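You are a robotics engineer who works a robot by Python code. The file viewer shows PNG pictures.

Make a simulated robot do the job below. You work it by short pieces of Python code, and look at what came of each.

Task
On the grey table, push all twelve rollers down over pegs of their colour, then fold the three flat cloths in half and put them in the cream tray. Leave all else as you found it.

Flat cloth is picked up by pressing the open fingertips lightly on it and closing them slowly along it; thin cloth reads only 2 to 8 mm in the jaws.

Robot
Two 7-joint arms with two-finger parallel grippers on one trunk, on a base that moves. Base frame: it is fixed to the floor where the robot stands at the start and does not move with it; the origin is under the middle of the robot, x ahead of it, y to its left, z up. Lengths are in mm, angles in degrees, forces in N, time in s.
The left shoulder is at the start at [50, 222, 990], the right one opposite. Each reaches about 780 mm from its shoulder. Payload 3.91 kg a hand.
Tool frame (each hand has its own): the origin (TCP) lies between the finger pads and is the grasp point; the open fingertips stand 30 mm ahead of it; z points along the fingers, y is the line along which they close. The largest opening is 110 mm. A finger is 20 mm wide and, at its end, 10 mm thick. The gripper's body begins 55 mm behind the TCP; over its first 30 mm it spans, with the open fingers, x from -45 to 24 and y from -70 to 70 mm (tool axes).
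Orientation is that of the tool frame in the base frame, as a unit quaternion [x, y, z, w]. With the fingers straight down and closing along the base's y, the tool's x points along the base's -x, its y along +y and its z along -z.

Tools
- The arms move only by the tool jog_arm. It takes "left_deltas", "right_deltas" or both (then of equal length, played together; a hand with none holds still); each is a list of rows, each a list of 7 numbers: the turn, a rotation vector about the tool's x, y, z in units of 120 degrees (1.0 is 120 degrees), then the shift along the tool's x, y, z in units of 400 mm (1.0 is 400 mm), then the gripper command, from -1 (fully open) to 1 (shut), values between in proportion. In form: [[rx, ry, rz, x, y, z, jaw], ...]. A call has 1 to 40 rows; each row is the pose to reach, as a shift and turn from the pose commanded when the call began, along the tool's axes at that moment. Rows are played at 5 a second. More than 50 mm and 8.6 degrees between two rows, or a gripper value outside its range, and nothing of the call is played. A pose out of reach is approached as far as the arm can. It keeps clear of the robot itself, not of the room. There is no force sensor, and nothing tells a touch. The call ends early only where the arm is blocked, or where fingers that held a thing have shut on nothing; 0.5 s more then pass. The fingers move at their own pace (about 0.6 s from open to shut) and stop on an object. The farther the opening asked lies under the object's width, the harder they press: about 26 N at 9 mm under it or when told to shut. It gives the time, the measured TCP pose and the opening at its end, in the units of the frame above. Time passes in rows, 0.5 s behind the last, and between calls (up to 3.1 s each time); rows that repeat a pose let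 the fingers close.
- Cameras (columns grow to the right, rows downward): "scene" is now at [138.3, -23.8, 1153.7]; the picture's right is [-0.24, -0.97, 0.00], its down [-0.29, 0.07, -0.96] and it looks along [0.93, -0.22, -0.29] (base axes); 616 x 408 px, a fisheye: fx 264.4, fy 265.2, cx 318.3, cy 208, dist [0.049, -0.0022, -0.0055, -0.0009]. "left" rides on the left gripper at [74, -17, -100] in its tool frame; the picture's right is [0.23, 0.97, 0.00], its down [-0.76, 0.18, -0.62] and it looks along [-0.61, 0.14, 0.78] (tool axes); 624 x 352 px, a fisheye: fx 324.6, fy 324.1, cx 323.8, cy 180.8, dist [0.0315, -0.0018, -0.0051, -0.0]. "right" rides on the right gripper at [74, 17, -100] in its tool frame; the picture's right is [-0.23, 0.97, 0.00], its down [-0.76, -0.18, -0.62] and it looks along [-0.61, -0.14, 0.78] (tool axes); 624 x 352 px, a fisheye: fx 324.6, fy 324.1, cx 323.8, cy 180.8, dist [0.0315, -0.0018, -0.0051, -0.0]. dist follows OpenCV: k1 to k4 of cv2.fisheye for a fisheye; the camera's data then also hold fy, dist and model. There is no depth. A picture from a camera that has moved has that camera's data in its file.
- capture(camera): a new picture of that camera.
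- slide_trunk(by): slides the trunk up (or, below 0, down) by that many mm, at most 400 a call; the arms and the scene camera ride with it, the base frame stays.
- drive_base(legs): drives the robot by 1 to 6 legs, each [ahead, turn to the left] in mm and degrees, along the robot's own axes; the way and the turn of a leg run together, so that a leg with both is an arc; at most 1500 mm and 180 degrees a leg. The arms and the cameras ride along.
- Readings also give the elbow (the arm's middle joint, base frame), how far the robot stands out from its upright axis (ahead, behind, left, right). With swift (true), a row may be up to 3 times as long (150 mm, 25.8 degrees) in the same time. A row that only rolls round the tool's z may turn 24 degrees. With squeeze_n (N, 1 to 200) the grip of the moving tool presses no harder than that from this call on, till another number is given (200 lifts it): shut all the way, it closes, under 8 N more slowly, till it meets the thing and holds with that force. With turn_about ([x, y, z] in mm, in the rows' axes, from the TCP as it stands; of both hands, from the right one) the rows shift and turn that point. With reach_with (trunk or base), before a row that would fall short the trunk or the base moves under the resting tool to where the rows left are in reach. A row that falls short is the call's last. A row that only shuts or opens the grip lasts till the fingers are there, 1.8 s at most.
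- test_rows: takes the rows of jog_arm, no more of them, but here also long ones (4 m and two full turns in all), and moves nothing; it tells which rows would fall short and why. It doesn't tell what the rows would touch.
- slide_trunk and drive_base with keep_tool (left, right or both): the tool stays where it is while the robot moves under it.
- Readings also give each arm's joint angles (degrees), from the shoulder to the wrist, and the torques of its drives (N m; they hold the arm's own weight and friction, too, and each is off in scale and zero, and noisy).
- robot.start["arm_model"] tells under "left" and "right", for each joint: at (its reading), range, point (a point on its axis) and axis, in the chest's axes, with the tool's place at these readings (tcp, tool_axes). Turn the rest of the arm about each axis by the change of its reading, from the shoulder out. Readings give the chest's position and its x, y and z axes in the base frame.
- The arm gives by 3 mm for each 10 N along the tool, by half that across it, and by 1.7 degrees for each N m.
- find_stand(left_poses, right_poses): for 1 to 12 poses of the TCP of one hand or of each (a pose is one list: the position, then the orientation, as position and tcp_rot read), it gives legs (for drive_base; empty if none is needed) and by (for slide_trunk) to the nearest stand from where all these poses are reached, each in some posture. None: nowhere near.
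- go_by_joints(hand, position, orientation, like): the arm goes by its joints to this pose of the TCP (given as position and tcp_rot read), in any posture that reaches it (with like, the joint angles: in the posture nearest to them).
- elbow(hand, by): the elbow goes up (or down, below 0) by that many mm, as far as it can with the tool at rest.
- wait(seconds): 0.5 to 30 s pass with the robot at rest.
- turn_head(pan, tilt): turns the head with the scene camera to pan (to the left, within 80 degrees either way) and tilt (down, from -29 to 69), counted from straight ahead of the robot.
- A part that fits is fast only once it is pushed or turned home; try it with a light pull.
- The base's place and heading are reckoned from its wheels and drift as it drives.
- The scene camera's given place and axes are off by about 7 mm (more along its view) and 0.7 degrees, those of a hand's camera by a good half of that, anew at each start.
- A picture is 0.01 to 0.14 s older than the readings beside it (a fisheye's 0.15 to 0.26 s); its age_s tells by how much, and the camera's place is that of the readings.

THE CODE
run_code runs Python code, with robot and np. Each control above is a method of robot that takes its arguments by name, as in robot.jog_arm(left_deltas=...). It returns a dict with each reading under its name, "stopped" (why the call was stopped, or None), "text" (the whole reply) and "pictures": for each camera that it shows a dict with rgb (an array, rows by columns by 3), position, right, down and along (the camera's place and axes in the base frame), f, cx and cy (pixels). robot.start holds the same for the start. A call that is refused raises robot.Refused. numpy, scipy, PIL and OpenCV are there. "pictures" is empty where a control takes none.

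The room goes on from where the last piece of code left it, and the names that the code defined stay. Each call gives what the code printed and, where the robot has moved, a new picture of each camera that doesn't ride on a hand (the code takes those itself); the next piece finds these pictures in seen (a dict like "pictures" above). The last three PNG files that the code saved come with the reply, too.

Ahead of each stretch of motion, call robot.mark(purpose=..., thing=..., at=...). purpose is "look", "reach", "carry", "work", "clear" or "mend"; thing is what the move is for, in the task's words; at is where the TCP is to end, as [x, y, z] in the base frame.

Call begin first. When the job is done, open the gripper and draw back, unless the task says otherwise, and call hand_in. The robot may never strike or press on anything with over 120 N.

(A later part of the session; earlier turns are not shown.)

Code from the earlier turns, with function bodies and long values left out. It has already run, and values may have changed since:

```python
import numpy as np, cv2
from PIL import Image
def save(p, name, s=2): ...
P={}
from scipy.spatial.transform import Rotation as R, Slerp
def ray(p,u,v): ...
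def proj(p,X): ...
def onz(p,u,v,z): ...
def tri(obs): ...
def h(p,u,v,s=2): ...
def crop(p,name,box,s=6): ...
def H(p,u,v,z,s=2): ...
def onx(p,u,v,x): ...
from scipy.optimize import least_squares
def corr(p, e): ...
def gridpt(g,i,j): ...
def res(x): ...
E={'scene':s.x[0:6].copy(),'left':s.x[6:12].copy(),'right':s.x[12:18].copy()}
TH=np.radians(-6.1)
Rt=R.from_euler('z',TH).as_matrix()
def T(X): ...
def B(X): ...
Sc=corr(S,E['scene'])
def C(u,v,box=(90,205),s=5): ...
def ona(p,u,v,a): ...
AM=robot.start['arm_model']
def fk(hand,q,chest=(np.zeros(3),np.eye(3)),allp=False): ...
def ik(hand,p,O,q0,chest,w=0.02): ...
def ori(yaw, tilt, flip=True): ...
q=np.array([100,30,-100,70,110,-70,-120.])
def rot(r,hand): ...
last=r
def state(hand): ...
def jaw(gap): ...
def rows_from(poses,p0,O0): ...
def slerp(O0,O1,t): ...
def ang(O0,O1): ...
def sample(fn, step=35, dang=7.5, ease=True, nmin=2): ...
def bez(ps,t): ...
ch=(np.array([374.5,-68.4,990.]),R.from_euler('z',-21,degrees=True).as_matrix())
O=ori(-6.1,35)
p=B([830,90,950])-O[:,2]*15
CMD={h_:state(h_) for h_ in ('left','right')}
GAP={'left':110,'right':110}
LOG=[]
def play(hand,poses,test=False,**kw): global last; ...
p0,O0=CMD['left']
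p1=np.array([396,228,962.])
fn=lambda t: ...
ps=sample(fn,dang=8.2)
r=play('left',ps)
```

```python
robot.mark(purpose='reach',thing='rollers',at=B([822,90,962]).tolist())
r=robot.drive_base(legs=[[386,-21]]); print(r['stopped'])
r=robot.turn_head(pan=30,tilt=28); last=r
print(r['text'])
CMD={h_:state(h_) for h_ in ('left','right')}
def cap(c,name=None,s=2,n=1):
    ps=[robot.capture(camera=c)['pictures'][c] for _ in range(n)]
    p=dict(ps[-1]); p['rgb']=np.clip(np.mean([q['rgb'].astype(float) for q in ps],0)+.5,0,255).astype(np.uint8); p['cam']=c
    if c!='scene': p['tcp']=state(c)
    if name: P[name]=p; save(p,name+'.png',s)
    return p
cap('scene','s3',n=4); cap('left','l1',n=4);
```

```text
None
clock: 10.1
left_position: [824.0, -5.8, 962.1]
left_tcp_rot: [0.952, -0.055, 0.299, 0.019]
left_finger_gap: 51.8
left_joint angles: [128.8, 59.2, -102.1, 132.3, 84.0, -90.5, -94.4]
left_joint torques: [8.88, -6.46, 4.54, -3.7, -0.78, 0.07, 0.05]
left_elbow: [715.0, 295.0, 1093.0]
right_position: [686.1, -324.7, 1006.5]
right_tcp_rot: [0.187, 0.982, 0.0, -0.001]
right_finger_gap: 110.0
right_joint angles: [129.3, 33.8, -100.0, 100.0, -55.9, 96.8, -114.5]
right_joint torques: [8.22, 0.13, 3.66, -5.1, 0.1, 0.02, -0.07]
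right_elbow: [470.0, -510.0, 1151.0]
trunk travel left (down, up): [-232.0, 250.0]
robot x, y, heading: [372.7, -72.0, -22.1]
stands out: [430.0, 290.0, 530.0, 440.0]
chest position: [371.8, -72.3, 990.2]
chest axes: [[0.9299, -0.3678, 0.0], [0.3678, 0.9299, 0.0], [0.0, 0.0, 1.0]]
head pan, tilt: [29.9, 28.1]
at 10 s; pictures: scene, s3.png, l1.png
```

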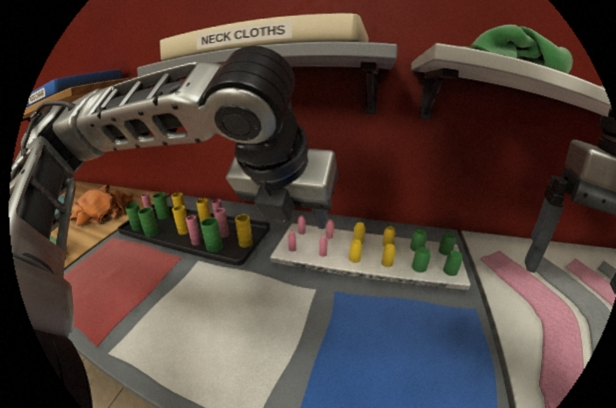

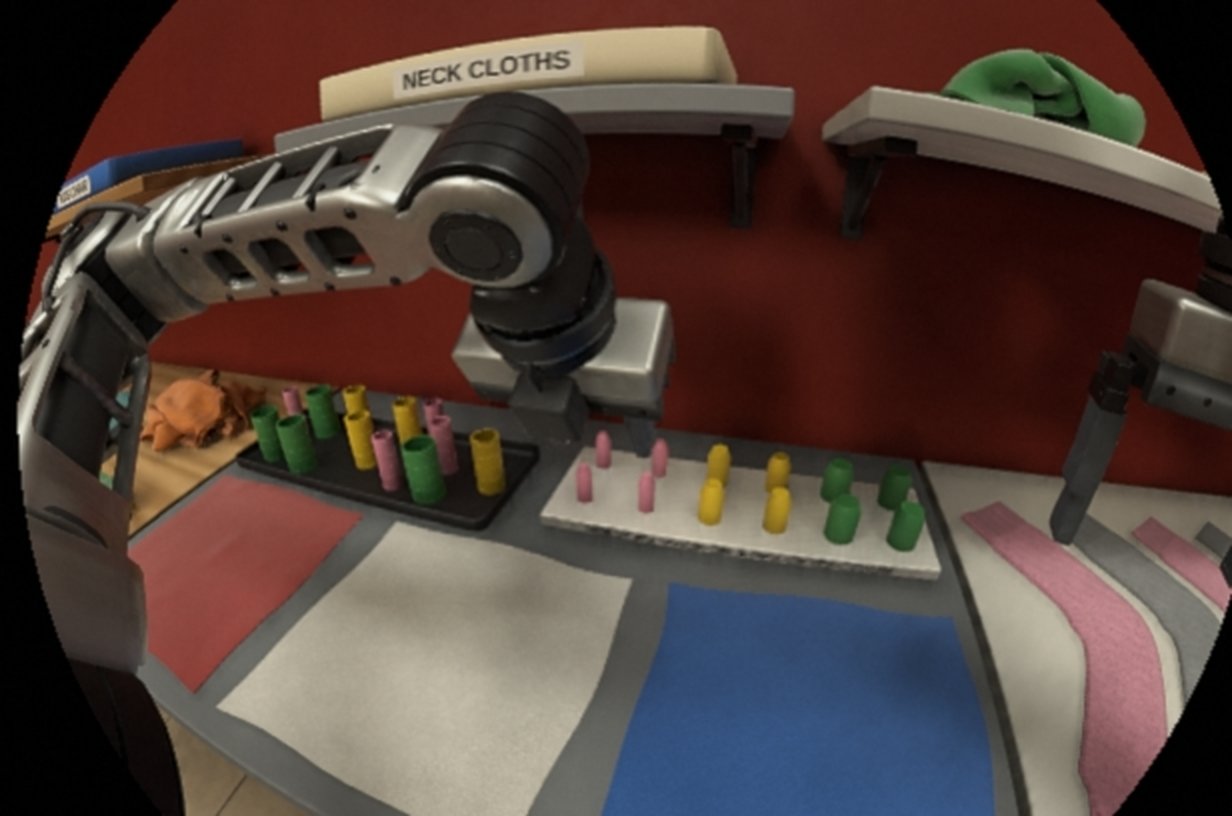

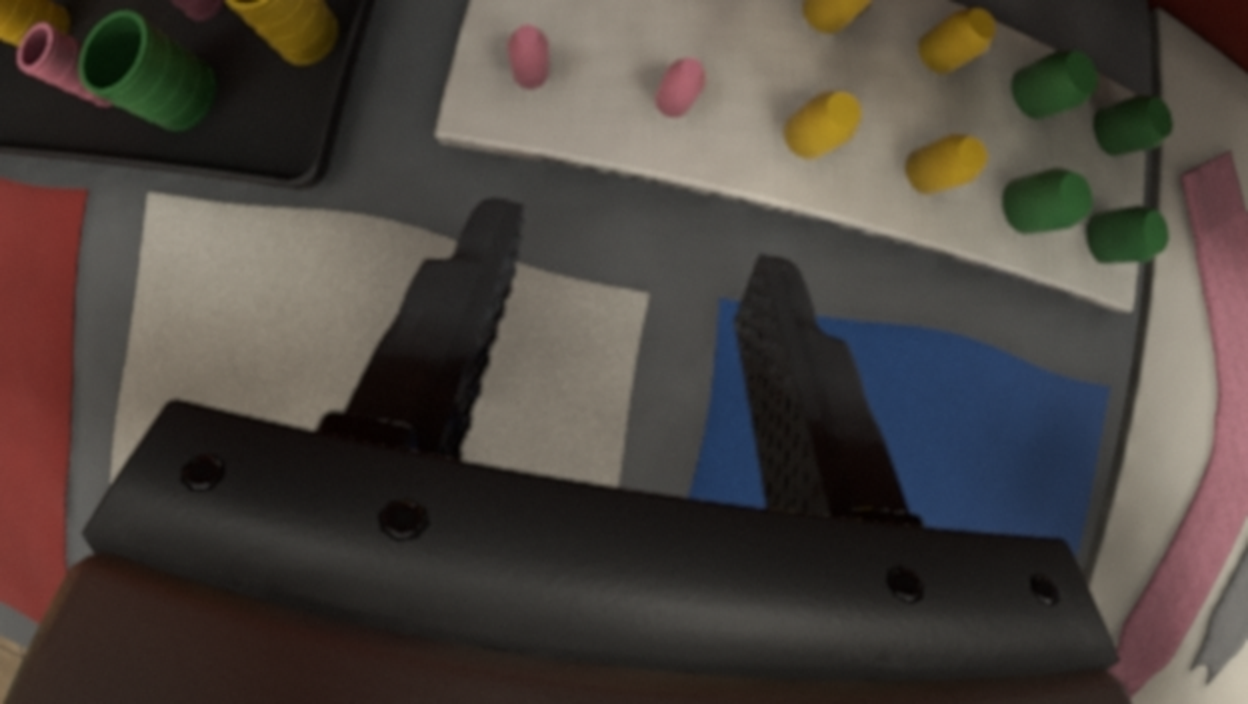

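```python
S3=P['s3']; L1=P['l1']
S3c=corr(S3,E['scene']); L1c=corr(L1,E['left'])
def overlay(p,name,pts,box=None,s=4,col=(0,255,255)):
    box=box or (0,0,p['rgb'].shape[1],p['rgb'].shape[0])
    im=Image.fromarray(p['rgb']).crop(box); im=np.array(im.resize((im.width*s,im.height*s),Image.BICUBIC))
    for X in pts:
        u,v=proj(p,X); cv2.circle(im,(int(round(((u-box[0]+.5)*s-.5)*16)),int(round(((v-box[1]+.5)*s-.5)*16))),24,col,-1,cv2.LINE_AA,4)
    Image.fromarray(im).save(name)
p,O=state('left')
tp=[[0,0,0],[0,26,30],[0,-26,30],[-45,70,-55],[-45,-70,-55],[-45,70,-85],[-45,-70,-85],[74,-17,-100],[0,0,-190],[0,0,-135]]
overlay(S3c,'c1.png',[p+O@np.array(t) for t in tp],(190,30,380,260),5)
print('shelf corner',[ (T(tri([h(Sc,*a),h(S3c,*b)])[0]),tri([h(Sc,*a),h(S3c,*b)])[1]) for a,b in [((570,243),(794,88)),((266,262),(276,134)),((546,315),(741,226)),((301,230),(321,80))]])
print([T(tri([h(S3c,*a),h(L1c,*b)])[0]) for a,b in [((632,579),(649,293)),((669,585),(721,299)),((953,618),(1108,387)),((396,521),(148,193)),((361,518),(87,190))]])
```

```text
shelf corner [(array([ 875.,  -31., 1180.]), [1.8, 1.8]), (array([ 891.,  419., 1182.]), [0.8, 0.8]), (array([1216.,   12., 1052.]), [1.1, 1.1]), (array([ 900.,  363., 1223.]), [0.8, 0.8])]
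[array([840.,  60., 802.]), array([843.,  27., 799.]), array([ 842., -222.,  802.]), array([849., 311., 802.]), array([848., 360., 795.])]
at 10 s; pictures: c1.png
```

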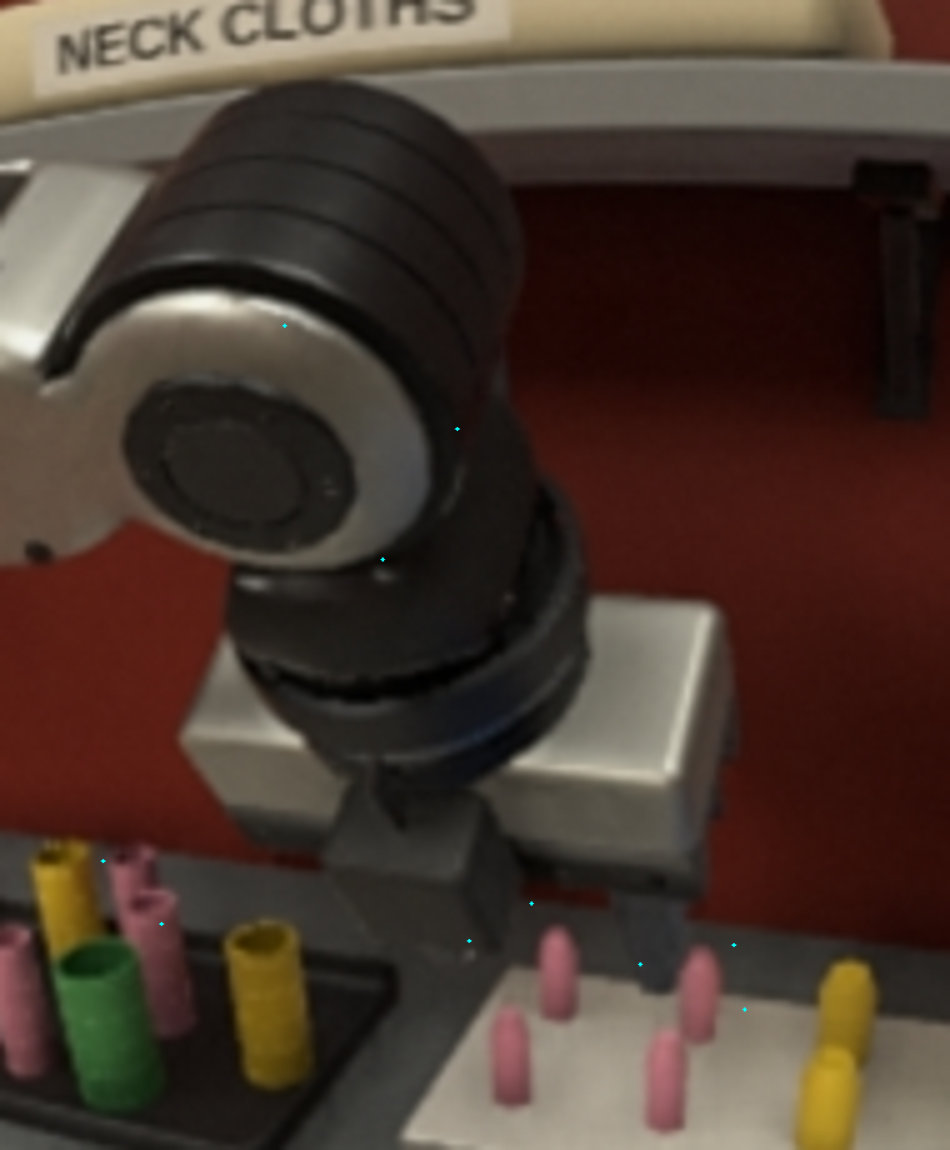

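```python
crop(S3,'c1.png',(110,180,280,270),8)
crop(S3,'c2.png',(265,205,475,295),7)
crop(L1,'c3.png',(230,0,610,160),4)
```

```text
at 10 s; pictures: c1.png, c2.png, c3.png
```

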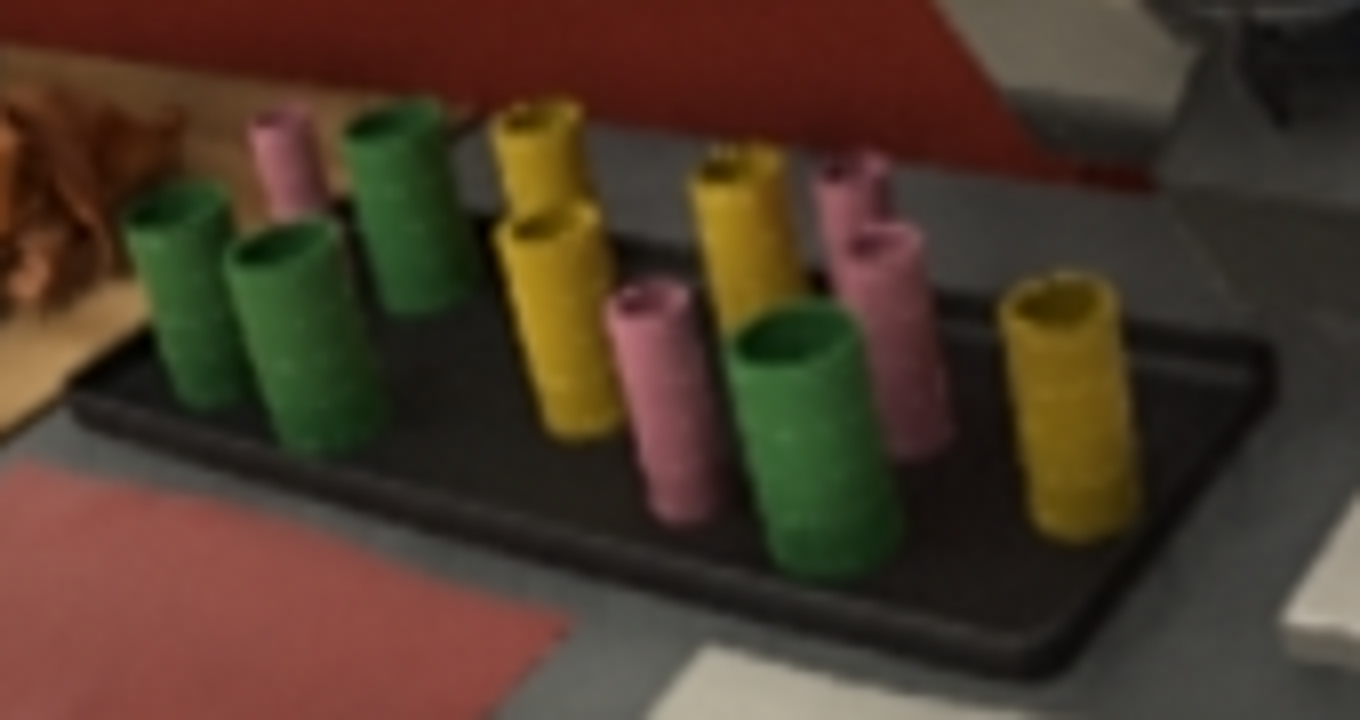

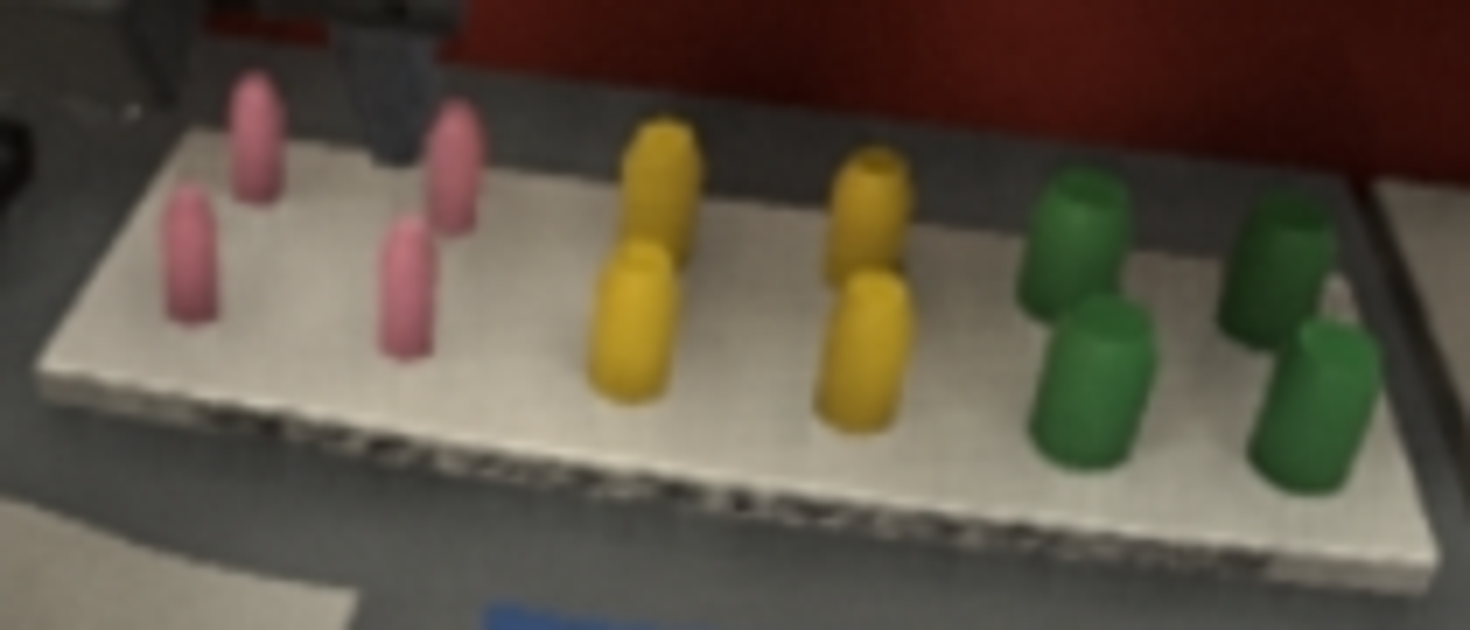

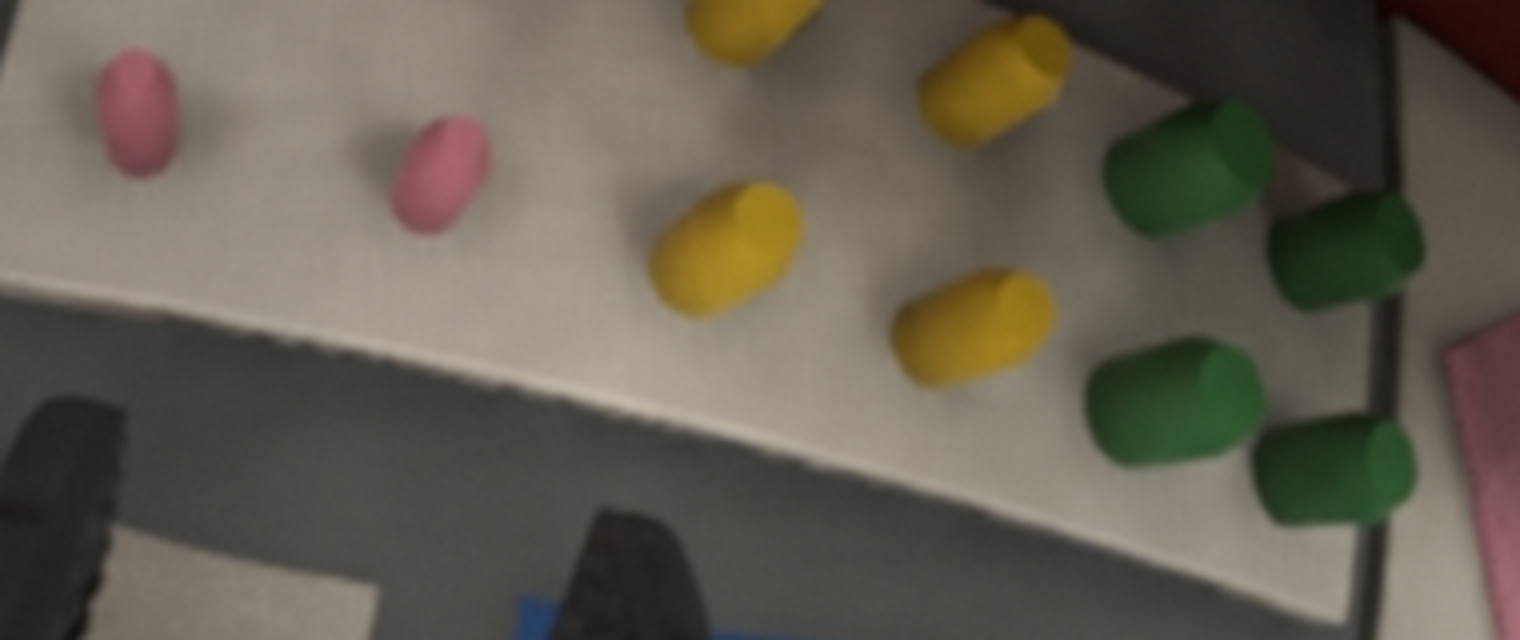

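```python
def Cc(u,v,box,s): return ((u+.5)/s-.5+box[0],(v+.5)/s-.5+box[1])
np.set_printoptions(precision=1,suppress=True)
tips={'f0':((190,186),(136,70)),'f1':((408,218),(463,136)),'f2':((641,252),(770,216)),'f3':((877,284),(1026,304)),'f4':((1106,313),(1230,380)),'f5':((1336,340),(1392,460)),'b3':((875,160),(1042,48)),'b4':((1088,186),(1243,140)),'b5':((1292,212),(1398,232))}
for k,(a,b) in tips.items():
    X,e=tri([(S3c,*Cc(*a,(265,205),7)),(L1c,*Cc(*b,(230,0),4))]); print(k,T(X),e)
X,e=tri([(S3c,*Cc(792,332,(110,180),8)),h(L1c,110,55)]); print('G top',T(X),e); zr=X[2]
X,e=tri([(S3c,*Cc(648,297,(110,180),8)),h(L1c,36,46)]); print('P top',T(X),e)
tops={'G1':(177,203),'G2':(283,243),'P1':(281,120),'G3':(393,122),'Y1':(538,117),'Y2':(549,220),'P2':(648,297),'Y3':(738,165),'G4':(792,332),'P3':(852,166),'P4':(882,240),'Y4':(1059,296)}
ROL={k:T(onz(S3c,*Cc(*v,(110,180),8),zr)) for k,v in tops.items()}
print(ROL)
```

```text
f0 [923.9 128.7 857.9] [1.6, 1.6]
f1 [923.9  67.2 857.6] [1.1, 1.1]
f2 [924.8   4.5 856.5] [0.7, 0.7]
f3 [924.4 -57.8 856.4] [0.5, 0.5]
f4 [ 925.2 -119.1  856.2] [0.2, 0.2]
f5 [ 923.  -181.4  857.4] [0.1, 0.1]
b3 [987.7 -57.1 856.6] [0.2, 0.2]
b4 [ 988.9 -120.2  856.3] [0.3, 0.3]
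b5 [ 987.3 -181.5  856.7] [0.2, 0.2]
G top [896.4 298.2 870.2] [1.5, 1.5]
P top [901.2 349.1 869.7] [0.9, 0.9]
{'G1': array([903.9, 552.3, 870.2]), 'G2': array([893.5, 487.7, 870.2]), 'P1': array([964.6, 566.4, 870.2]), 'G3': array([973.7, 518.6, 870.2]), 'Y1': array([989.9, 465.8, 870.2]), 'Y2': array([929.7, 408.6, 870.2]), 'P2': array([899.8, 347. , 870.2]), 'Y3': array([976.4, 372.5, 870.2]), 'G4': array([895.3, 295.9, 870.2]), 'P3': array([984.8, 336.2, 870.2]), 'P4': array([945.9, 300.6, 870.2]), 'Y4': array([931.2, 236.9, 870.2])}
at 10 s; pictures: none, as the robot has not moved
```

```python
from scipy.spatial import ConvexHull
from scipy.ndimage import map_coordinates
from matplotlib.path import Path as MP
```

```text
Traceback (most recent call last):
  File "code15", line 4, in <module>
    from matplotlib.path import Path as MP
ModuleNotFoundError: No module named 'matplotlib'
at 10 s; pictures: none, as the robot has not moved
```

```python
from scipy.spatial import ConvexHull
from scipy.ndimage import map_coordinates
M={'zb':814.,'zp':857.,'lt':10.,'dr':3.,'z0':805.,'zr':870.,'rpP':7.,'rpY':10.5,'rpG':13.5,'rrP':9.5,'rrY':13.,'rrG':16.}
PEG={}
for j in range(6):
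    for row,a in (('f',924.3),('b',988)):
        k=row+str(j); PEG[k]='PPYYGG'[j]; M[k+'a']=a; M[k+'b']=129-62.1*j
for k,v in ROL.items(): M[k+'a']=v[0]; M[k+'b']=v[1]
for c in ('scene','left'):
    for i in range(6): M[c+str(i)]=float(E[c][i])
TT=np.linspace(0,2*np.pi,48,endpoint=False); CS=np.stack([np.cos(TT),np.sin(TT)],1)
def colr(k): return PEG[k] if k in PEG else k[0]
def rings(k,M):
    c=colr(k)
    if k in PEG: return [(M['rp'+c],M['zb']),(M['rp'+c],M['zp']-M['lt']),(M['rp'+c]-M['dr'],M['zp'])]
    return [(M['rr'+c],M['z0']),(M['rr'+c],M['zr'])]
def objpts(k,M):
    xy=np.array([M[k+'a'],M[k+'b']])
    return np.concatenate([np.c_[xy+r_*CS,np.full(48,z)] for r_,z in rings(k,M)])@Rt.T
def camof(n,M):
    p=P[n]; e=np.array([M[p['cam']+str(i)]+M.get(n+'_'+str(i),0) for i in range(6)]); return corr(p,e)
def chroma(rgb,c):
    r_,g,b=[rgb[...,i].astype(float) for i in range(3)]
    return {'P':(r_+b)/2-g+0.35*(r_-b),'Y':(r_+g)/2-b,'G':g-(r_+b)/2}[c]
def edges(n,k,M,others,w=3.0,mask=None):
    p=camof(n,M); uv=proj(p,objpts(k,M)); hv=ConvexHull(uv).vertices; img=p['rgb'].astype(float); Hh,Ww=img.shape[:2]
    oh=[proj(p,objpts(o,M)) for o in others if o!=k]; oh=[u[ConvexHull(u).vertices].astype(np.float32) for u in oh]
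    out=[]; acc=0; ss=np.linspace(-w,w,25); ch_=chroma(img,colr(k))
    for i,j in zip(hv,np.roll(hv,-1)):
        d=uv[j]-uv[i]; l=np.linalg.norm(d)
        if l<1e-6: continue
        nn=np.array([d[1],-d[0]])/l
        while acc<l:
            t=acc/l; acc+=2.0; q=uv[i]+t*d
            if q[0]<w+1 or q[1]<w+1 or q[0]>Ww-w-2 or q[1]>Hh-w-2: continue
            if any(cv2.pointPolygonTest(o,(float(q[0]),float(q[1])),True)>-w for o in oh): continue
            if mask is not None and mask[int(q[1]),int(q[0])]: continue
            pts=q+ss[:,None]*nn
            f=map_coordinates(ch_,[pts[:,1],pts[:,0]],order=3,prefilter=False)
            g=-np.gradient(f,ss); 
            if f[:4].mean()-f[-4:].mean()<9 or f[-4:].mean()>0.55*f[:4].mean(): continue
            gg=np.clip(g-0.35*g.max(),0,None); s0=(gg*ss).sum()/gg.sum()
            out.append((i,j,t,nn,q+s0*nn))
        acc-=l
    if len(out)<6: return None
    return tuple(np.array(x) for x in zip(*out))
VIEWS={}
def fit(views,free,prior,it=3,w=3.0,verbose=True):
    for _ in range(it):
        ob=[]
        for n in views:
            v=VIEWS[n]
            for k in v['use']:
                e=edges(n,k,M,v['all'],w,v.get('mask'))
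                if e is not None: ob.append((n,k,e))
        def f(x,split=False):
            m=dict(M); m.update(zip(free,x)); rr=[]; cams={n:camof(n,m) for n in views}; op={}
            for n,k,(i,j,t,nn,q) in ob:
                if k not in op: op[k]=objpts(k,m)
                X=op[k][i]*(1-t[:,None])+op[k][j]*t[:,None]
                rr.append((((proj(cams[n],X)-q)*nn).sum(1)+m.get('bias'+P[n]['cam'],0))/0.6)
            if split: return rr
            return np.concatenate(rr+[prior(m)])
        s=least_squares(f,[M.get(k,0.) for k in free],loss='soft_l1',x_scale='jac',max_nfev=12)
        M.update(zip(free,map(float,s.x)))
    if verbose: print([(n,k,len(r_),round(float(np.sqrt((r_**2).mean())*.6),2)) for (n,k,_),r_ in zip(ob,f(s.x,True))])
    return s
E0={c:E[c].copy() for c in E}
def prior_all(views):
    def pr(m):
        r_=[(m['scene'+str(i)]-E0['scene'][i])/[.25,.2,.15,3,3,2.5][i] for i in range(6)]+[(m['left'+str(i)]-E0['left'][i])/[.25,.2,.15,2.5,2.2,2.5][i] for i in range(6)]
        for n in views:
            r_+=[m.get(n+'_'+str(i),0)/[.06,.06,.06,.4,.4,.4][i] for i in range(6)]
        r_+=[(m['lt']-10)/2,(m['dr']-3)/1,m.get('biasscene',0)/.5,m.get('biasleft',0)/.5]
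        xy=np.array([[m[k+'a'],m[k+'b']] for k in PEG]); A=np.array([[1,int(k[1]),k[0]=='b'] for k in PEG],float)
        r_+=list(((xy-A@np.linalg.lstsq(A,xy,rcond=None)[0])/0.3).ravel())
        r_+=[(m[k+c]-ROL[k][i])/15 for k in ROL for i,c in enumerate('ab')]
        return np.array(r_)
    return pr
def show(n,name,keys,box=None,s=3):
    p=camof(n,M); box=box or (0,0,p['rgb'].shape[1],p['rgb'].shape[0])
    im=Image.fromarray(p['rgb']).crop(box); im=np.array(im.resize((im.width*s,im.height*s),Image.BICUBIC))
    for k in keys:
        uv=(proj(p,objpts(k,M))-box[:2]+.5)*s-.5
        for poly in (uv[ConvexHull(uv).vertices],uv[-48:]): cv2.polylines(im,[np.round(poly*16).astype(np.int32)],True,(0,255,255),1,cv2.LINE_AA,4)
    Image.fromarray(im).save(name)
ALL=list(PEG)+list(ROL)
VIEWS['s3']={'use':ALL,'all':ALL}; VIEWS['l1']={'use':ALL,'all':ALL}
import time; t0=time.time()
free=list(M)+['biasscene','biasleft']
s=fit(['s3','l1'],free,prior_all(['s3','l1']),it=2)
print(time.time()-t0,{k:round(v,2) for k,v in M.items()})
show('s3','c1.png',ALL,(110,180,475,295),4); show('l1','c2.png',ALL,(0,0,624,170),2)
```

```text
[('s3', 'f0', 25, 0.17), ('s3', 'b0', 23, 0.23), ('s3', 'f1', 22, 0.12), ('s3', 'b1', 20, 0.33), ('s3', 'f2', 22, 0.13), ('s3', 'b2', 20, 0.32), ('s3', 'f3', 23, 0.2), ('s3', 'b3', 21, 0.31), ('s3', 'f4', 27, 0.22), ('s3', 'b4', 24, 0.26), ('s3', 'f5', 28, 0.14), ('s3', 'b5', 25, 0.22), ('s3', 'G1', 25, 0.28), ('s3', 'G2', 17, 0.15), ('s3', 'G3', 25, 0.45), ('s3', 'Y1', 14, 0.8), ('s3', 'Y2', 11, 0.14), ('s3', 'P2', 16, 0.29), ('s3', 'Y3', 23, 0.63), ('s3', 'G4', 17, 0.24), ('s3', 'P3', 6, 0.36), ('s3', 'P4', 8, 0.24), ('s3', 'Y4', 43, 0.2), ('l1', 'f0', 41, 0.18), ('l1', 'f1', 41, 0.23), ('l1', 'f2', 54, 0.22), ('l1', 'b2', 20, 0.27), ('l1', 'f3', 54, 0.23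), ('l1', 'b3', 53, 0.32), ('l1', 'f4', 61, 0.2), ('l1', 'b4', 58, 0.36), ('l1', 'f5', 52, 0.37), ('l1', 'b5', 54, 0.3), ('l1', 'Y2', 8, 0.2), ('l1', 'P2', 29, 0.26), ('l1', 'G4', 65, 0.47), ('l1', 'P4', 11, 0.11), ('l1', 'Y4', 42, 0.16)]
4.597355604171753 {'zb': 819.53, 'zp': 858.81, 'lt': 10.86, 'dr': 3.17, 'z0': 806.78, 'zr': 870.63, 'rpP': 7.54, 'rpY': 10.69, 'rpG': 13.94, 'rrP': 11.56, 'rrY': 14.76, 'rrG': 17.97, 'f0a': 922.21, 'f0b': 128.4, 'b0a': 986.0, 'b0b': 128.43, 'f1a': 922.1, 'f1b': 66.64, 'b1a': 985.76, 'b1b': 66.4, 'f2a': 921.76, 'f2b': 4.72, 'b2a': 985.51, 'b2b': 4.52, 'f3a': 921.71, 'f3b': -57.23, 'b3a': 985.5, 'b3b': -57.41, 'f4a': 921.53, 'f4b': -119.17, 'b4a': 985.14, 'b4b': -119.48, 'f5a': 921.3, 'f5b': -181.24, 'b5a': 985.11, 'b5b': -181.24, 'G1a': 903.81, 'G1b': 553.59, 'G2a': 895.51, 'G2b': 492.53, 'P1a': 964.57, 'P1b': 566.36, 'G3a': 975.92, 'G3b': 524.9, 'Y1a': 981.87, 'Y1b': 459.82, 'Y2a': 929.93, 'Y2b': 410.88, 'P2a': 899.58, 'P2b': 348.73, 'Y3a': 973.05, 'Y3b': 371.58, 'G4a': 896.48, 'G4b': 298.11, 'P3a': 984.4, 'P3b': 337.11, 'P4a': 947.21, 'P4b': 302.98, 'Y4a': 930.75, 'Y4b': 238.31, 'scene0': 0.91, 'scene1': 1.08, 'scene2': -0.2, 'scene3': 1.95, 'scene4': 0.62, 'scene5': 11.18, 'left0': -0.08, 'left1': 0.18, 'left2': -0.22, 'left3': 3.18, 'left4': -0.27, 'left5': 0.08, 'biasscene': -0.17, 'biasleft': -0.12}
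at 10 s; pictures: c1.png, c2.png
```

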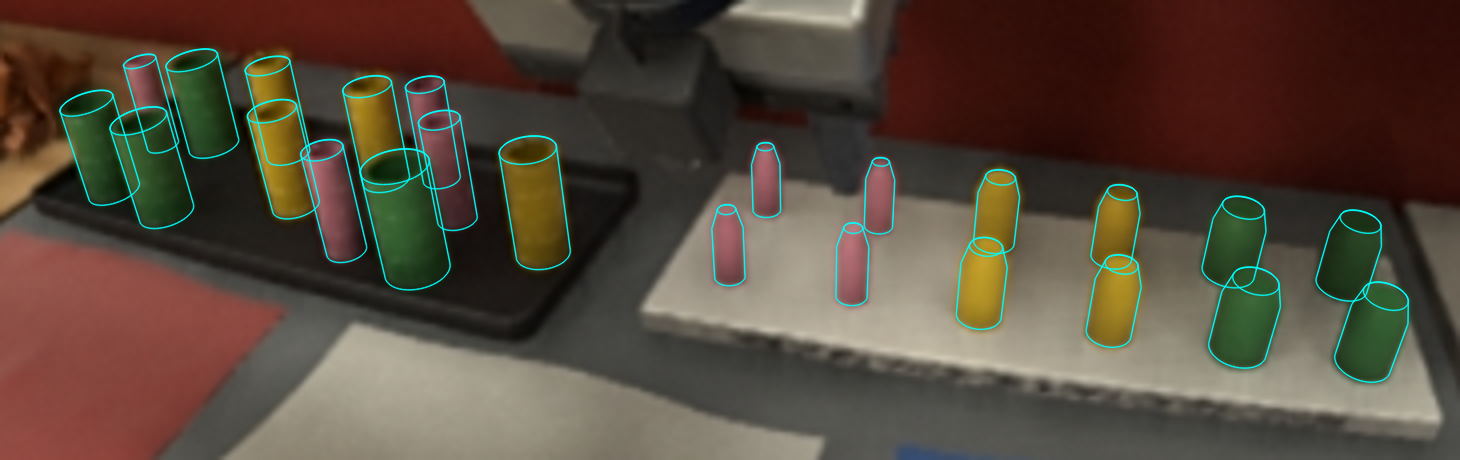

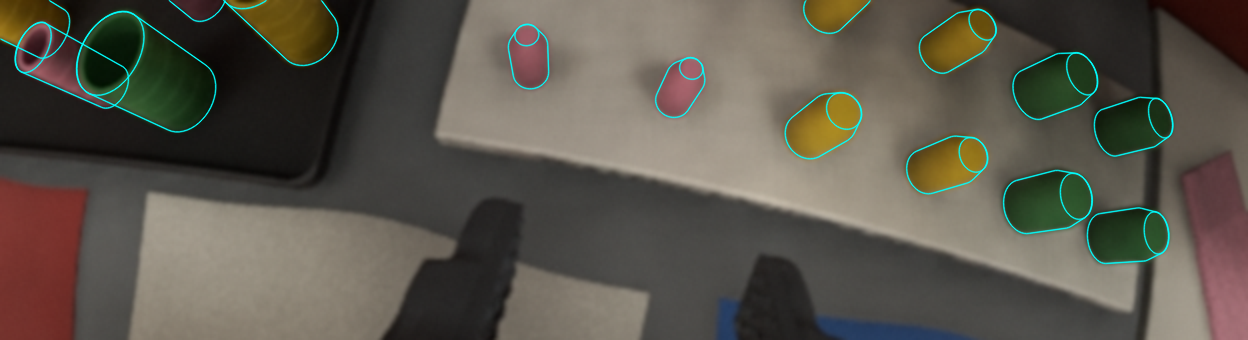

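```python
c=camof('l1',M); p,O=P['l1']['tcp']
def ontool(c,p,O,u,v,axis,val):
    o,d=ray(c,u,v); o=O.T@(o-p); d=O.T@d; return o+d*(val-o[axis])/d[axis]
crop(L1,'c1.png',(150,85,480,275),4)
for uv in [(522,205),(485,200),(455,258),(425,262),(395,320),(347,412),(510,270),(462,440),(760,257),(792,262),(818,328),(845,342),(905,505),(830,510)]:
    print(uv,ontool(c,p,O,*h(c,*uv)[1:],0,10))
```

```text
(522, 205) [ 10.  -27.6  30.5]
(485, 200) [ 10.  -35.8  29.6]
(455, 258) [ 10.  -36.    3.4]
(425, 262) [ 10.  -40.9   0.2]
(395, 320) [ 10.  -40.7 -18.3]
(347, 412) [ 10.  -40.9 -40.2]
(510, 270) [ 10.  -25.2   2.8]
(462, 440) [ 10.  -24.3 -41.1]
(760, 257) [10.  27.5 29.4]
(792, 262) [10.  35.8 30.7]
(818, 328) [10.  36.4  4.2]
(845, 342) [10.  41.7  1.2]
(905, 505) [ 10.   41.9 -40.6]
(830, 510) [ 10.   28.  -43.4]
at 10 s; pictures: c1.png
```

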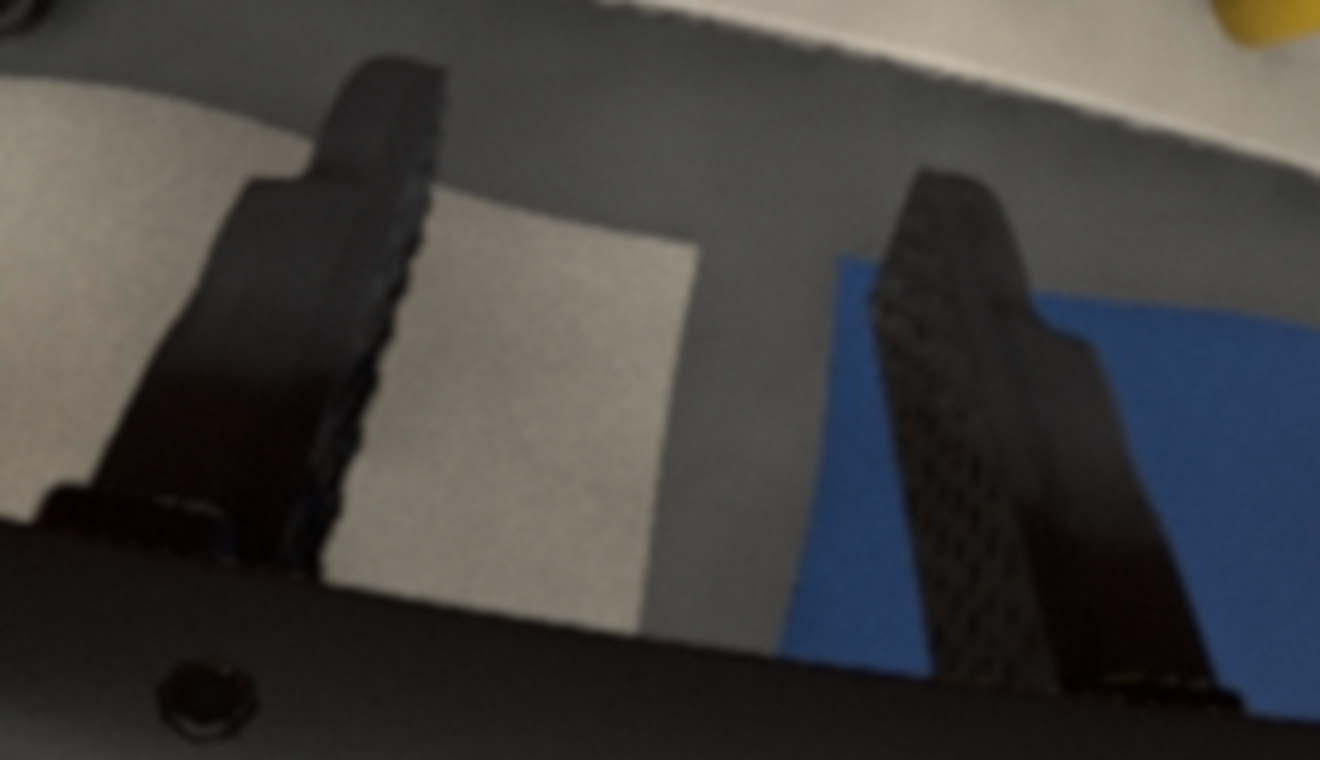

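```python
TILT=35.; GZ=14.; GD=16.
def pose(a,b,z,yaw,tilt=None):
    O=ori(np.degrees(TH)+yaw,TILT if tilt is None else tilt); return B([a,b,z])-O[:,2]*GZ,O
def gpt(p,O): return T(p+O[:,2]*GZ)
def boxpts(x,y,z,d=2.5): return np.array(np.meshgrid(*[np.linspace(a,b,max(2,int((b-a)/d)+1)) for a,b in (x,y,z)])).reshape(3,-1).T
def handpts(gap):
    f=np.concatenate([boxpts((-10,10),(gap/2,gap/2+10),(2,30)),boxpts((-10,10),(gap/2,gap/2+15),(-55,2))])
    return np.concatenate([f,f*[1,-1,1],boxpts((-24,24),(-72,72),(-100,-55),8),boxpts((-47,-24),(-20,20),(-100,-55),6)])
def clear(p,O,gap,cyl):
    X=(handpts(gap)@O.T+p)@Rt; best=(1e9,None)
    for k,(a,b,r_,zt_) in cyl.items():
        dr=np.hypot(X[:,0]-a,X[:,1]-b)-r_; dz=X[:,2]-zt_
        d=np.where((dr<0)&(dz<0),np.maximum(dr,dz),np.hypot(np.clip(dr,0,None),np.clip(dz,0,None))).min()
        if d<best[0]: best=(round(float(d),1),k)
    return best
ORDER=[('Y4','b3'),('G4','b5'),('P2','b1'),('P4','b0'),('Y2','b2'),('G2','b4'),('G1','f5'),('G3','f4'),('Y1','f3'),('Y3','f2'),('P3','f1'),('P1','f0')]
left_=[k for k,_ in ORDER]
for k,pg in ORDER:
    left_.remove(k); cyl={o:(M[o+'a'],M[o+'b'],M['rr'+o[0]],M['zr']) for o in left_}
    print(k,[(yw,clear(*pose(M[k+'a'],M[k+'b'],M['zr']-GD,yw),2*M['rr'+k[0]]+12,cyl)) for yw in (-10,0,10,20,30,40)])
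def go(hand,ctrl,yaw0,yaw1,gap0,gap1,step=35,ease=True,nmin=2):
    def fn(t):
        g=bez(ctrl,t); s_=t*t*(3-2*t); p,O=pose(*g,yaw0+(yaw1-yaw0)*s_); return p,O,gap0+(gap1-gap0)*min(1,2*t)
    return sample(fn,step=step,ease=ease,nmin=nmin)
g0=gpt(*CMD['left']); g1=np.array([M['Y4a'],M['Y4b'],912.])
ps=go('left',[g0,[890,150,945],g1],-0.5,0,44,44)
robot.mark(purpose='reach',thing='yellow roller',at=ps[-1][0].tolist())
r=play('left',ps); cap('left','l2',n=4); cap('scene','s4',n=4);
```

```text
Y4 [(-10, (8.0, 'G4')), (0, (8.2, 'G4')), (10, (11.1, 'G4')), (20, (14.2, 'G4')), (30, (15.2, 'G4')), (40, (15.9, 'G4'))]
G4 [(-10, (-0.1, 'P2')), (0, (0.2, 'P2')), (10, (3.2, 'P2')), (20, (1.3, 'P2')), (30, (1.9, 'P2')), (40, (6.2, 'P2'))]
P2 [(-10, (23.5, 'Y2')), (0, (22.2, 'Y2')), (10, (22.0, 'Y2')), (20, (22.3, 'P4')), (30, (23.7, 'P4')), (40, (22.0, 'P4'))]
P4 [(-10, (6.7, 'P3')), (0, (9.3, 'P3')), (10, (13.6, 'P3')), (20, (17.7, 'P3')), (30, (21.0, 'P3')), (40, (24.9, 'P3'))]
Y2 [(-10, (17.2, 'Y3')), (0, (12.4, 'Y3')), (10, (9.2, 'Y3')), (20, (8.3, 'Y3')), (30, (10.1, 'Y3')), (40, (8.2, 'Y3'))]
G2 [(-10, (4.6, 'G1')), (0, (5.2, 'G1')), (10, (6.8, 'G1')), (20, (5.5, 'G1')), (30, (7.2, 'G1')), (40, (11.2, 'G1'))]
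G1 [(-10, (28.7, 'P1')), (0, (33.3, 'P1')), (10, (31.2, 'G3')), (20, (26.3, 'G3')), (30, (22.9, 'G3')), (40, (21.5, 'G3'))]
G3 [(-10, (-9.7, 'P1')), (0, (-9.0, 'P1')), (10, (-6.2, 'P1')), (20, (-3.3, 'P1')), (30, (-4.0, 'P1')), (40, (-6.4, 'P1'))]
Y1 [(-10, (37.7, 'P1')), (0, (37.7, 'Y3')), (10, (34.9, 'Y3')), (20, (27.8, 'Y3')), (30, (26.8, 'Y3')), (40, (26.8, 'Y3'))]
Y3 [(-10, (-10.3, 'P3')), (0, (-7.9, 'P3')), (10, (-6.4, 'P3')), (20, (-6.1, 'P3')), (30, (-8.0, 'P3')), (40, (-10.5, 'P3'))]
P3 [(-10, (141.3, 'P1')), (0, (152.2, 'P1')), (10, (160.2, 'P1')), (20, (167.5, 'P1')), (30, (177.0, 'P1')), (40, (186.0, 'P1'))]
P1 [(-10, (1000000000.0, None)), (0, (1000000000.0, None)), (10, (1000000000.0, None)), (20, (1000000000.0, None)), (30, (1000000000.0, None)), (40, (1000000000.0, None))]
left n 7 T [922.7, 239.3, 923.6] err [-0.0, 1.0, 0.1] 0.36 gap 43.7 elbow [612.0, 438.0, 1014.0]
at 12 s; pictures: scene, l2.png, s4.png
```

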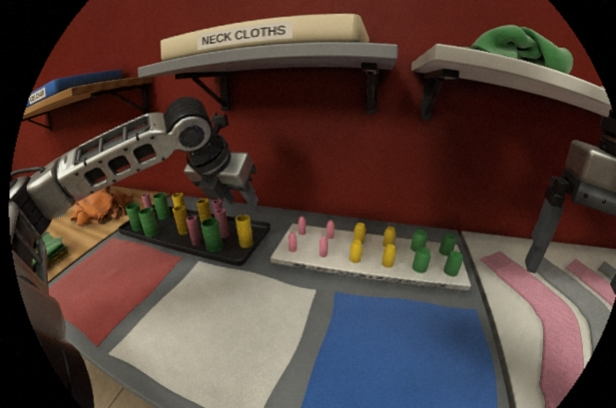

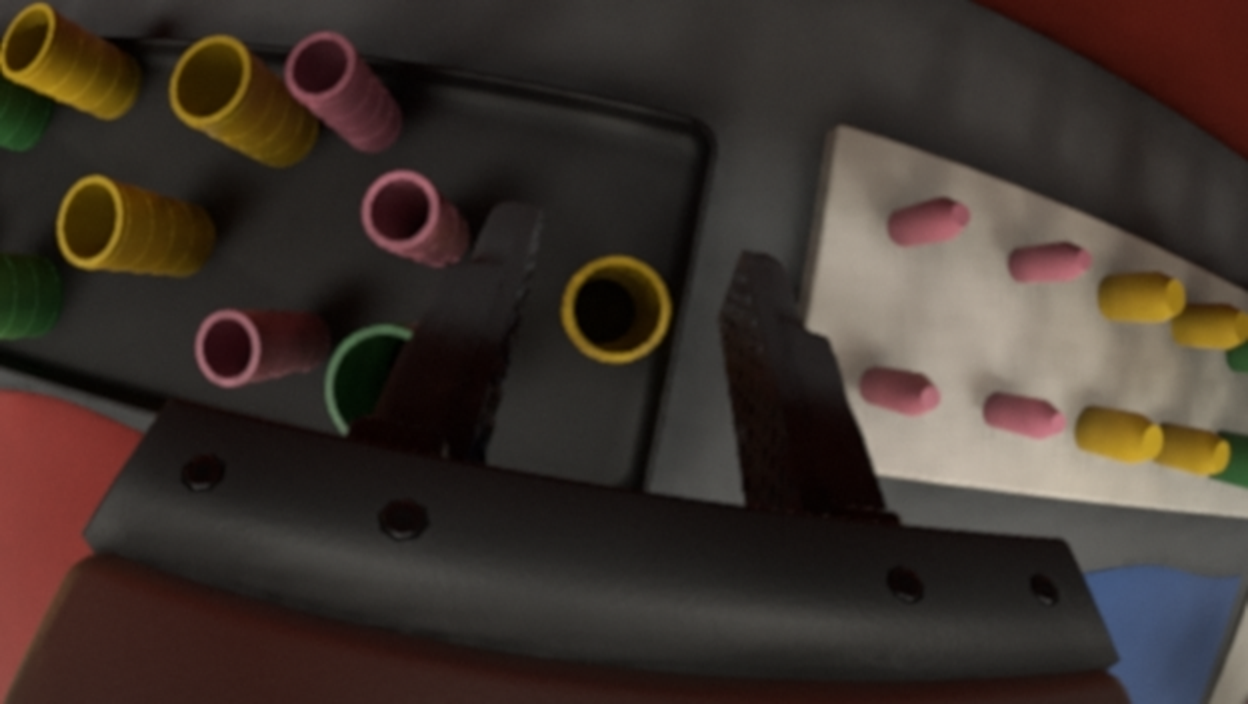

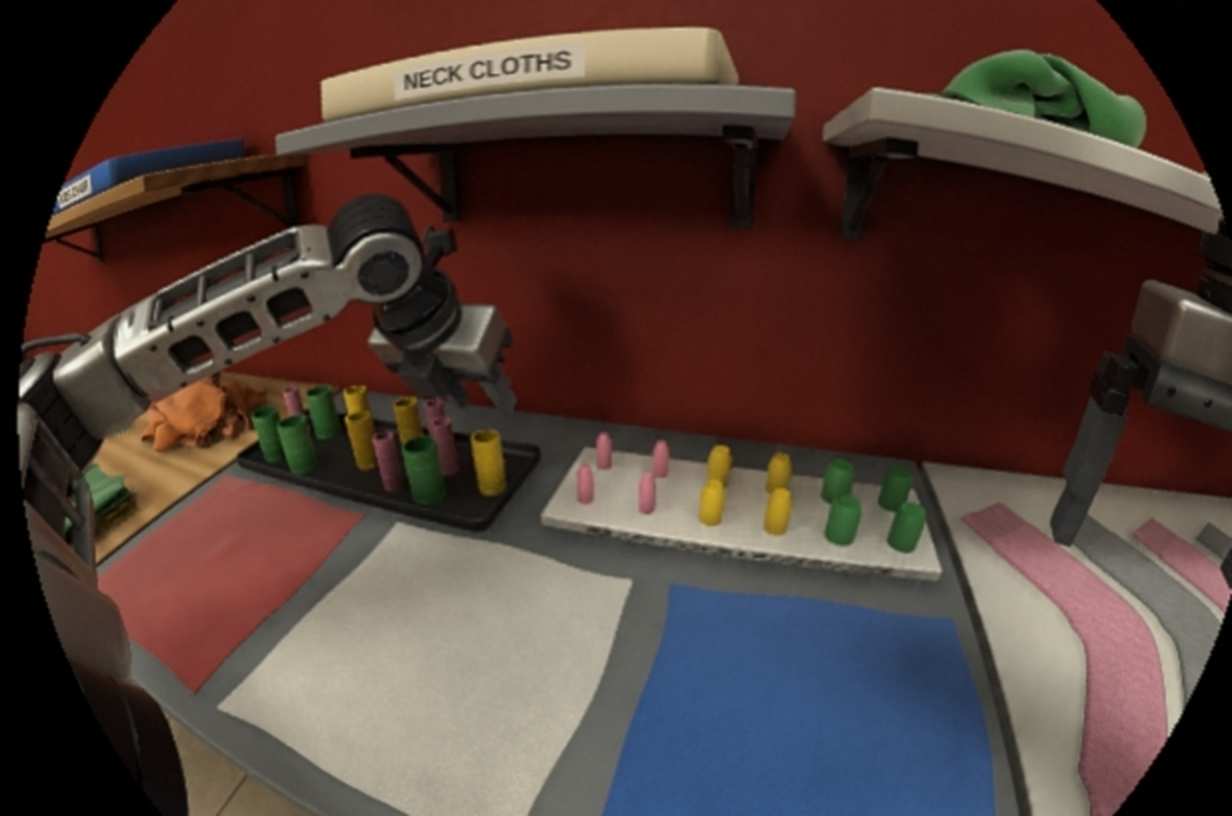

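```python
def gmask(n,gap):
    c=camof(n,M); p,O=P[n]['tcp']; m=np.zeros((352,624),np.uint8)
    for sg in (1,-1):
        for bx in (boxpts((-10,10),(gap/2-1,gap/2+10),(2,31),5),boxpts((-10,10),(gap/2-1,gap/2+16),(-55,2),5)):
            uv=proj(c,(bx*[1,sg,1])@O.T+p); cv2.fillConvexPoly(m,np.round(uv[ConvexHull(uv).vertices]).astype(np.int32),1)
    cv2.fillPoly(m,[np.array([[40,265],[86,198],[240,226],[380,252],[535,268],[575,351],[0,351]],np.int32)],1)
    return cv2.dilate(m,np.ones((7,7),np.uint8))>0
VIEWS['l2']={'use':ALL,'all':ALL,'mask':gmask('l2',43.7)}
VIEWS['l1']['mask']=gmask('l1',51.8)
VIEWS['s4']={'use':ALL,'all':ALL}
vs=['s4','l1','l2']
BASEK=[k for k in M if '_' not in k]
free=BASEK+[n+'_'+str(i) for n in vs for i in range(6)]
s=fit(vs,free,prior_all(vs),it=1,w=6,verbose=False)
s=fit(vs,free,prior_all(vs),it=2)
print({k:round(v,2) for k,v in M.items()})
show('l2','c2.png',ALL,(0,0,624,260),2)
```

```text
[('s4', 'f0', 25, 0.19), ('s4', 'b0', 23, 0.27), ('s4', 'f1', 23, 0.17), ('s4', 'b1', 21, 0.29), ('s4', 'f2', 22, 0.18), ('s4', 'b2', 20, 0.36), ('s4', 'f3', 23, 0.18), ('s4', 'b3', 20, 0.21), ('s4', 'f4', 26, 0.18), ('s4', 'b4', 23, 0.27), ('s4', 'f5', 29, 0.2), ('s4', 'b5', 25, 0.18), ('s4', 'G1', 25, 0.27), ('s4', 'G2', 17, 0.23), ('s4', 'P1', 7, 0.51), ('s4', 'G3', 23, 0.63), ('s4', 'Y1', 15, 0.86), ('s4', 'Y2', 11, 0.12), ('s4', 'P2', 16, 0.29), ('s4', 'Y3', 15, 0.55), ('s4', 'G4', 18, 0.15), ('s4', 'P3', 8, 0.72), ('s4', 'P4', 9, 0.19), ('s4', 'Y4', 44, 0.22), ('l1', 'f0', 43, 0.17), ('l1', 'f1', 43, 0.21), ('l1', 'f2', 56, 0.21), ('l1', 'b2', 21, 0.28), ('l1', 'f3', 55, 0.2), ('l1', 'b3', 54, 0.33), ('l1', 'f4', 61, 0.21), ('l1', 'b4', 60, 0.36), ('l1', 'f5', 54, 0.37), ('l1', 'b5', 56, 0.3), ('l1', 'Y2', 6, 0.45), ('l1', 'P2', 29, 0.28), ('l1',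 'G4', 76, 0.42), ('l1', 'P4', 13, 0.22), ('l1', 'Y4', 43, 0.17), ('l2', 'f0', 53, 0.18), ('l2', 'b0', 53, 0.2), ('l2', 'f1', 53, 0.22), ('l2', 'b1', 53, 0.21), ('l2', 'f2', 47, 0.21), ('l2', 'b2', 50, 0.24), ('l2', 'f3', 25, 0.28), ('l2', 'b3', 30, 0.27), ('l2', 'f4', 10, 0.35), ('l2', 'b4', 6, 0.34), ('l2', 'G2', 40, 0.28), ('l2', 'G3', 18, 0.13), ('l2', 'Y1', 64, 0.37), ('l2', 'Y2', 108, 0.28), ('l2', 'P2', 84, 0.31), ('l2', 'Y3', 91, 0.32), ('l2', 'G4', 31, 0.32), ('l2', 'P3', 75, 0.35), ('l2', 'P4', 72, 0.29), ('l2', 'Y4', 86, 0.3)]
{'zb': 818.07, 'zp': 857.65, 'lt': 11.0, 'dr': 3.44, 'z0': 805.99, 'zr': 868.99, 'rpP': 7.71, 'rpY': 10.89, 'rpG': 14.16, 'rrP': 11.56, 'rrY': 15.03, 'rrG': 18.46, 'f0a': 922.79, 'f0b': 128.54, 'b0a': 986.78, 'b0b': 128.53, 'f1a': 922.7, 'f1b': 66.5, 'b1a': 986.63, 'b1b': 66.29, 'f2a': 922.43, 'f2b': 4.34, 'b2a': 986.49, 'b2b': 4.19, 'f3a': 922.31, 'f3b': -57.72, 'b3a': 986.24, 'b3b': -57.87, 'f4a': 922.18, 'f4b': -119.85, 'b4a': 986.11, 'b4b': -120.17, 'f5a': 922.0, 'f5b': -182.13, 'b5a': 986.01, 'b5b': -182.0, 'G1a': 904.83, 'G1b': 556.89, 'G2a': 895.04, 'G2b': 493.89, 'P1a': 964.48, 'P1b': 570.95, 'G3a': 977.1, 'G3b': 526.19, 'Y1a': 991.05, 'Y1b': 470.49, 'Y2a': 929.97, 'Y2b': 412.04, 'P2a': 899.7, 'P2b': 349.65, 'Y3a': 978.65, 'Y3b': 376.29, 'G4a': 897.07, 'G4b': 298.55, 'P3a': 985.98, 'P3b': 338.92, 'P4a': 947.14, 'P4b': 303.48, 'Y4a': 930.92, 'Y4b': 238.5, 'scene0': 0.91, 'scene1': 0.9, 'scene2': -0.2, 'scene3': 3.11, 'scene4': 0.61, 'scene5': 10.47, 'left0': 0.01, 'left1': 0.15, 'left2': -0.26, 'left3': 3.49, 'left4': -0.24, 'left5': 0.65, 'biasscene': -0.2, 'biasleft': -0.26, 's4_0': -0.0, 's4_1': 0.0, 's4_2': 0.01, 's4_3': -0.02, 's4_4': -0.02, 's4_5': -0.02, 'l1_0': -0.0, 'l1_1': 0.01, 'l1_2': -0.0, 'l1_3': -0.15, 'l1_4': 0.1,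 'l1_5': 0.21, 'l2_0': 0.0, 'l2_1': -0.01, 'l2_2': -0.02, 'l2_3': 0.21, 'l2_4': -0.1, 'l2_5': -0.17}
at 12 s; pictures: c2.png
```

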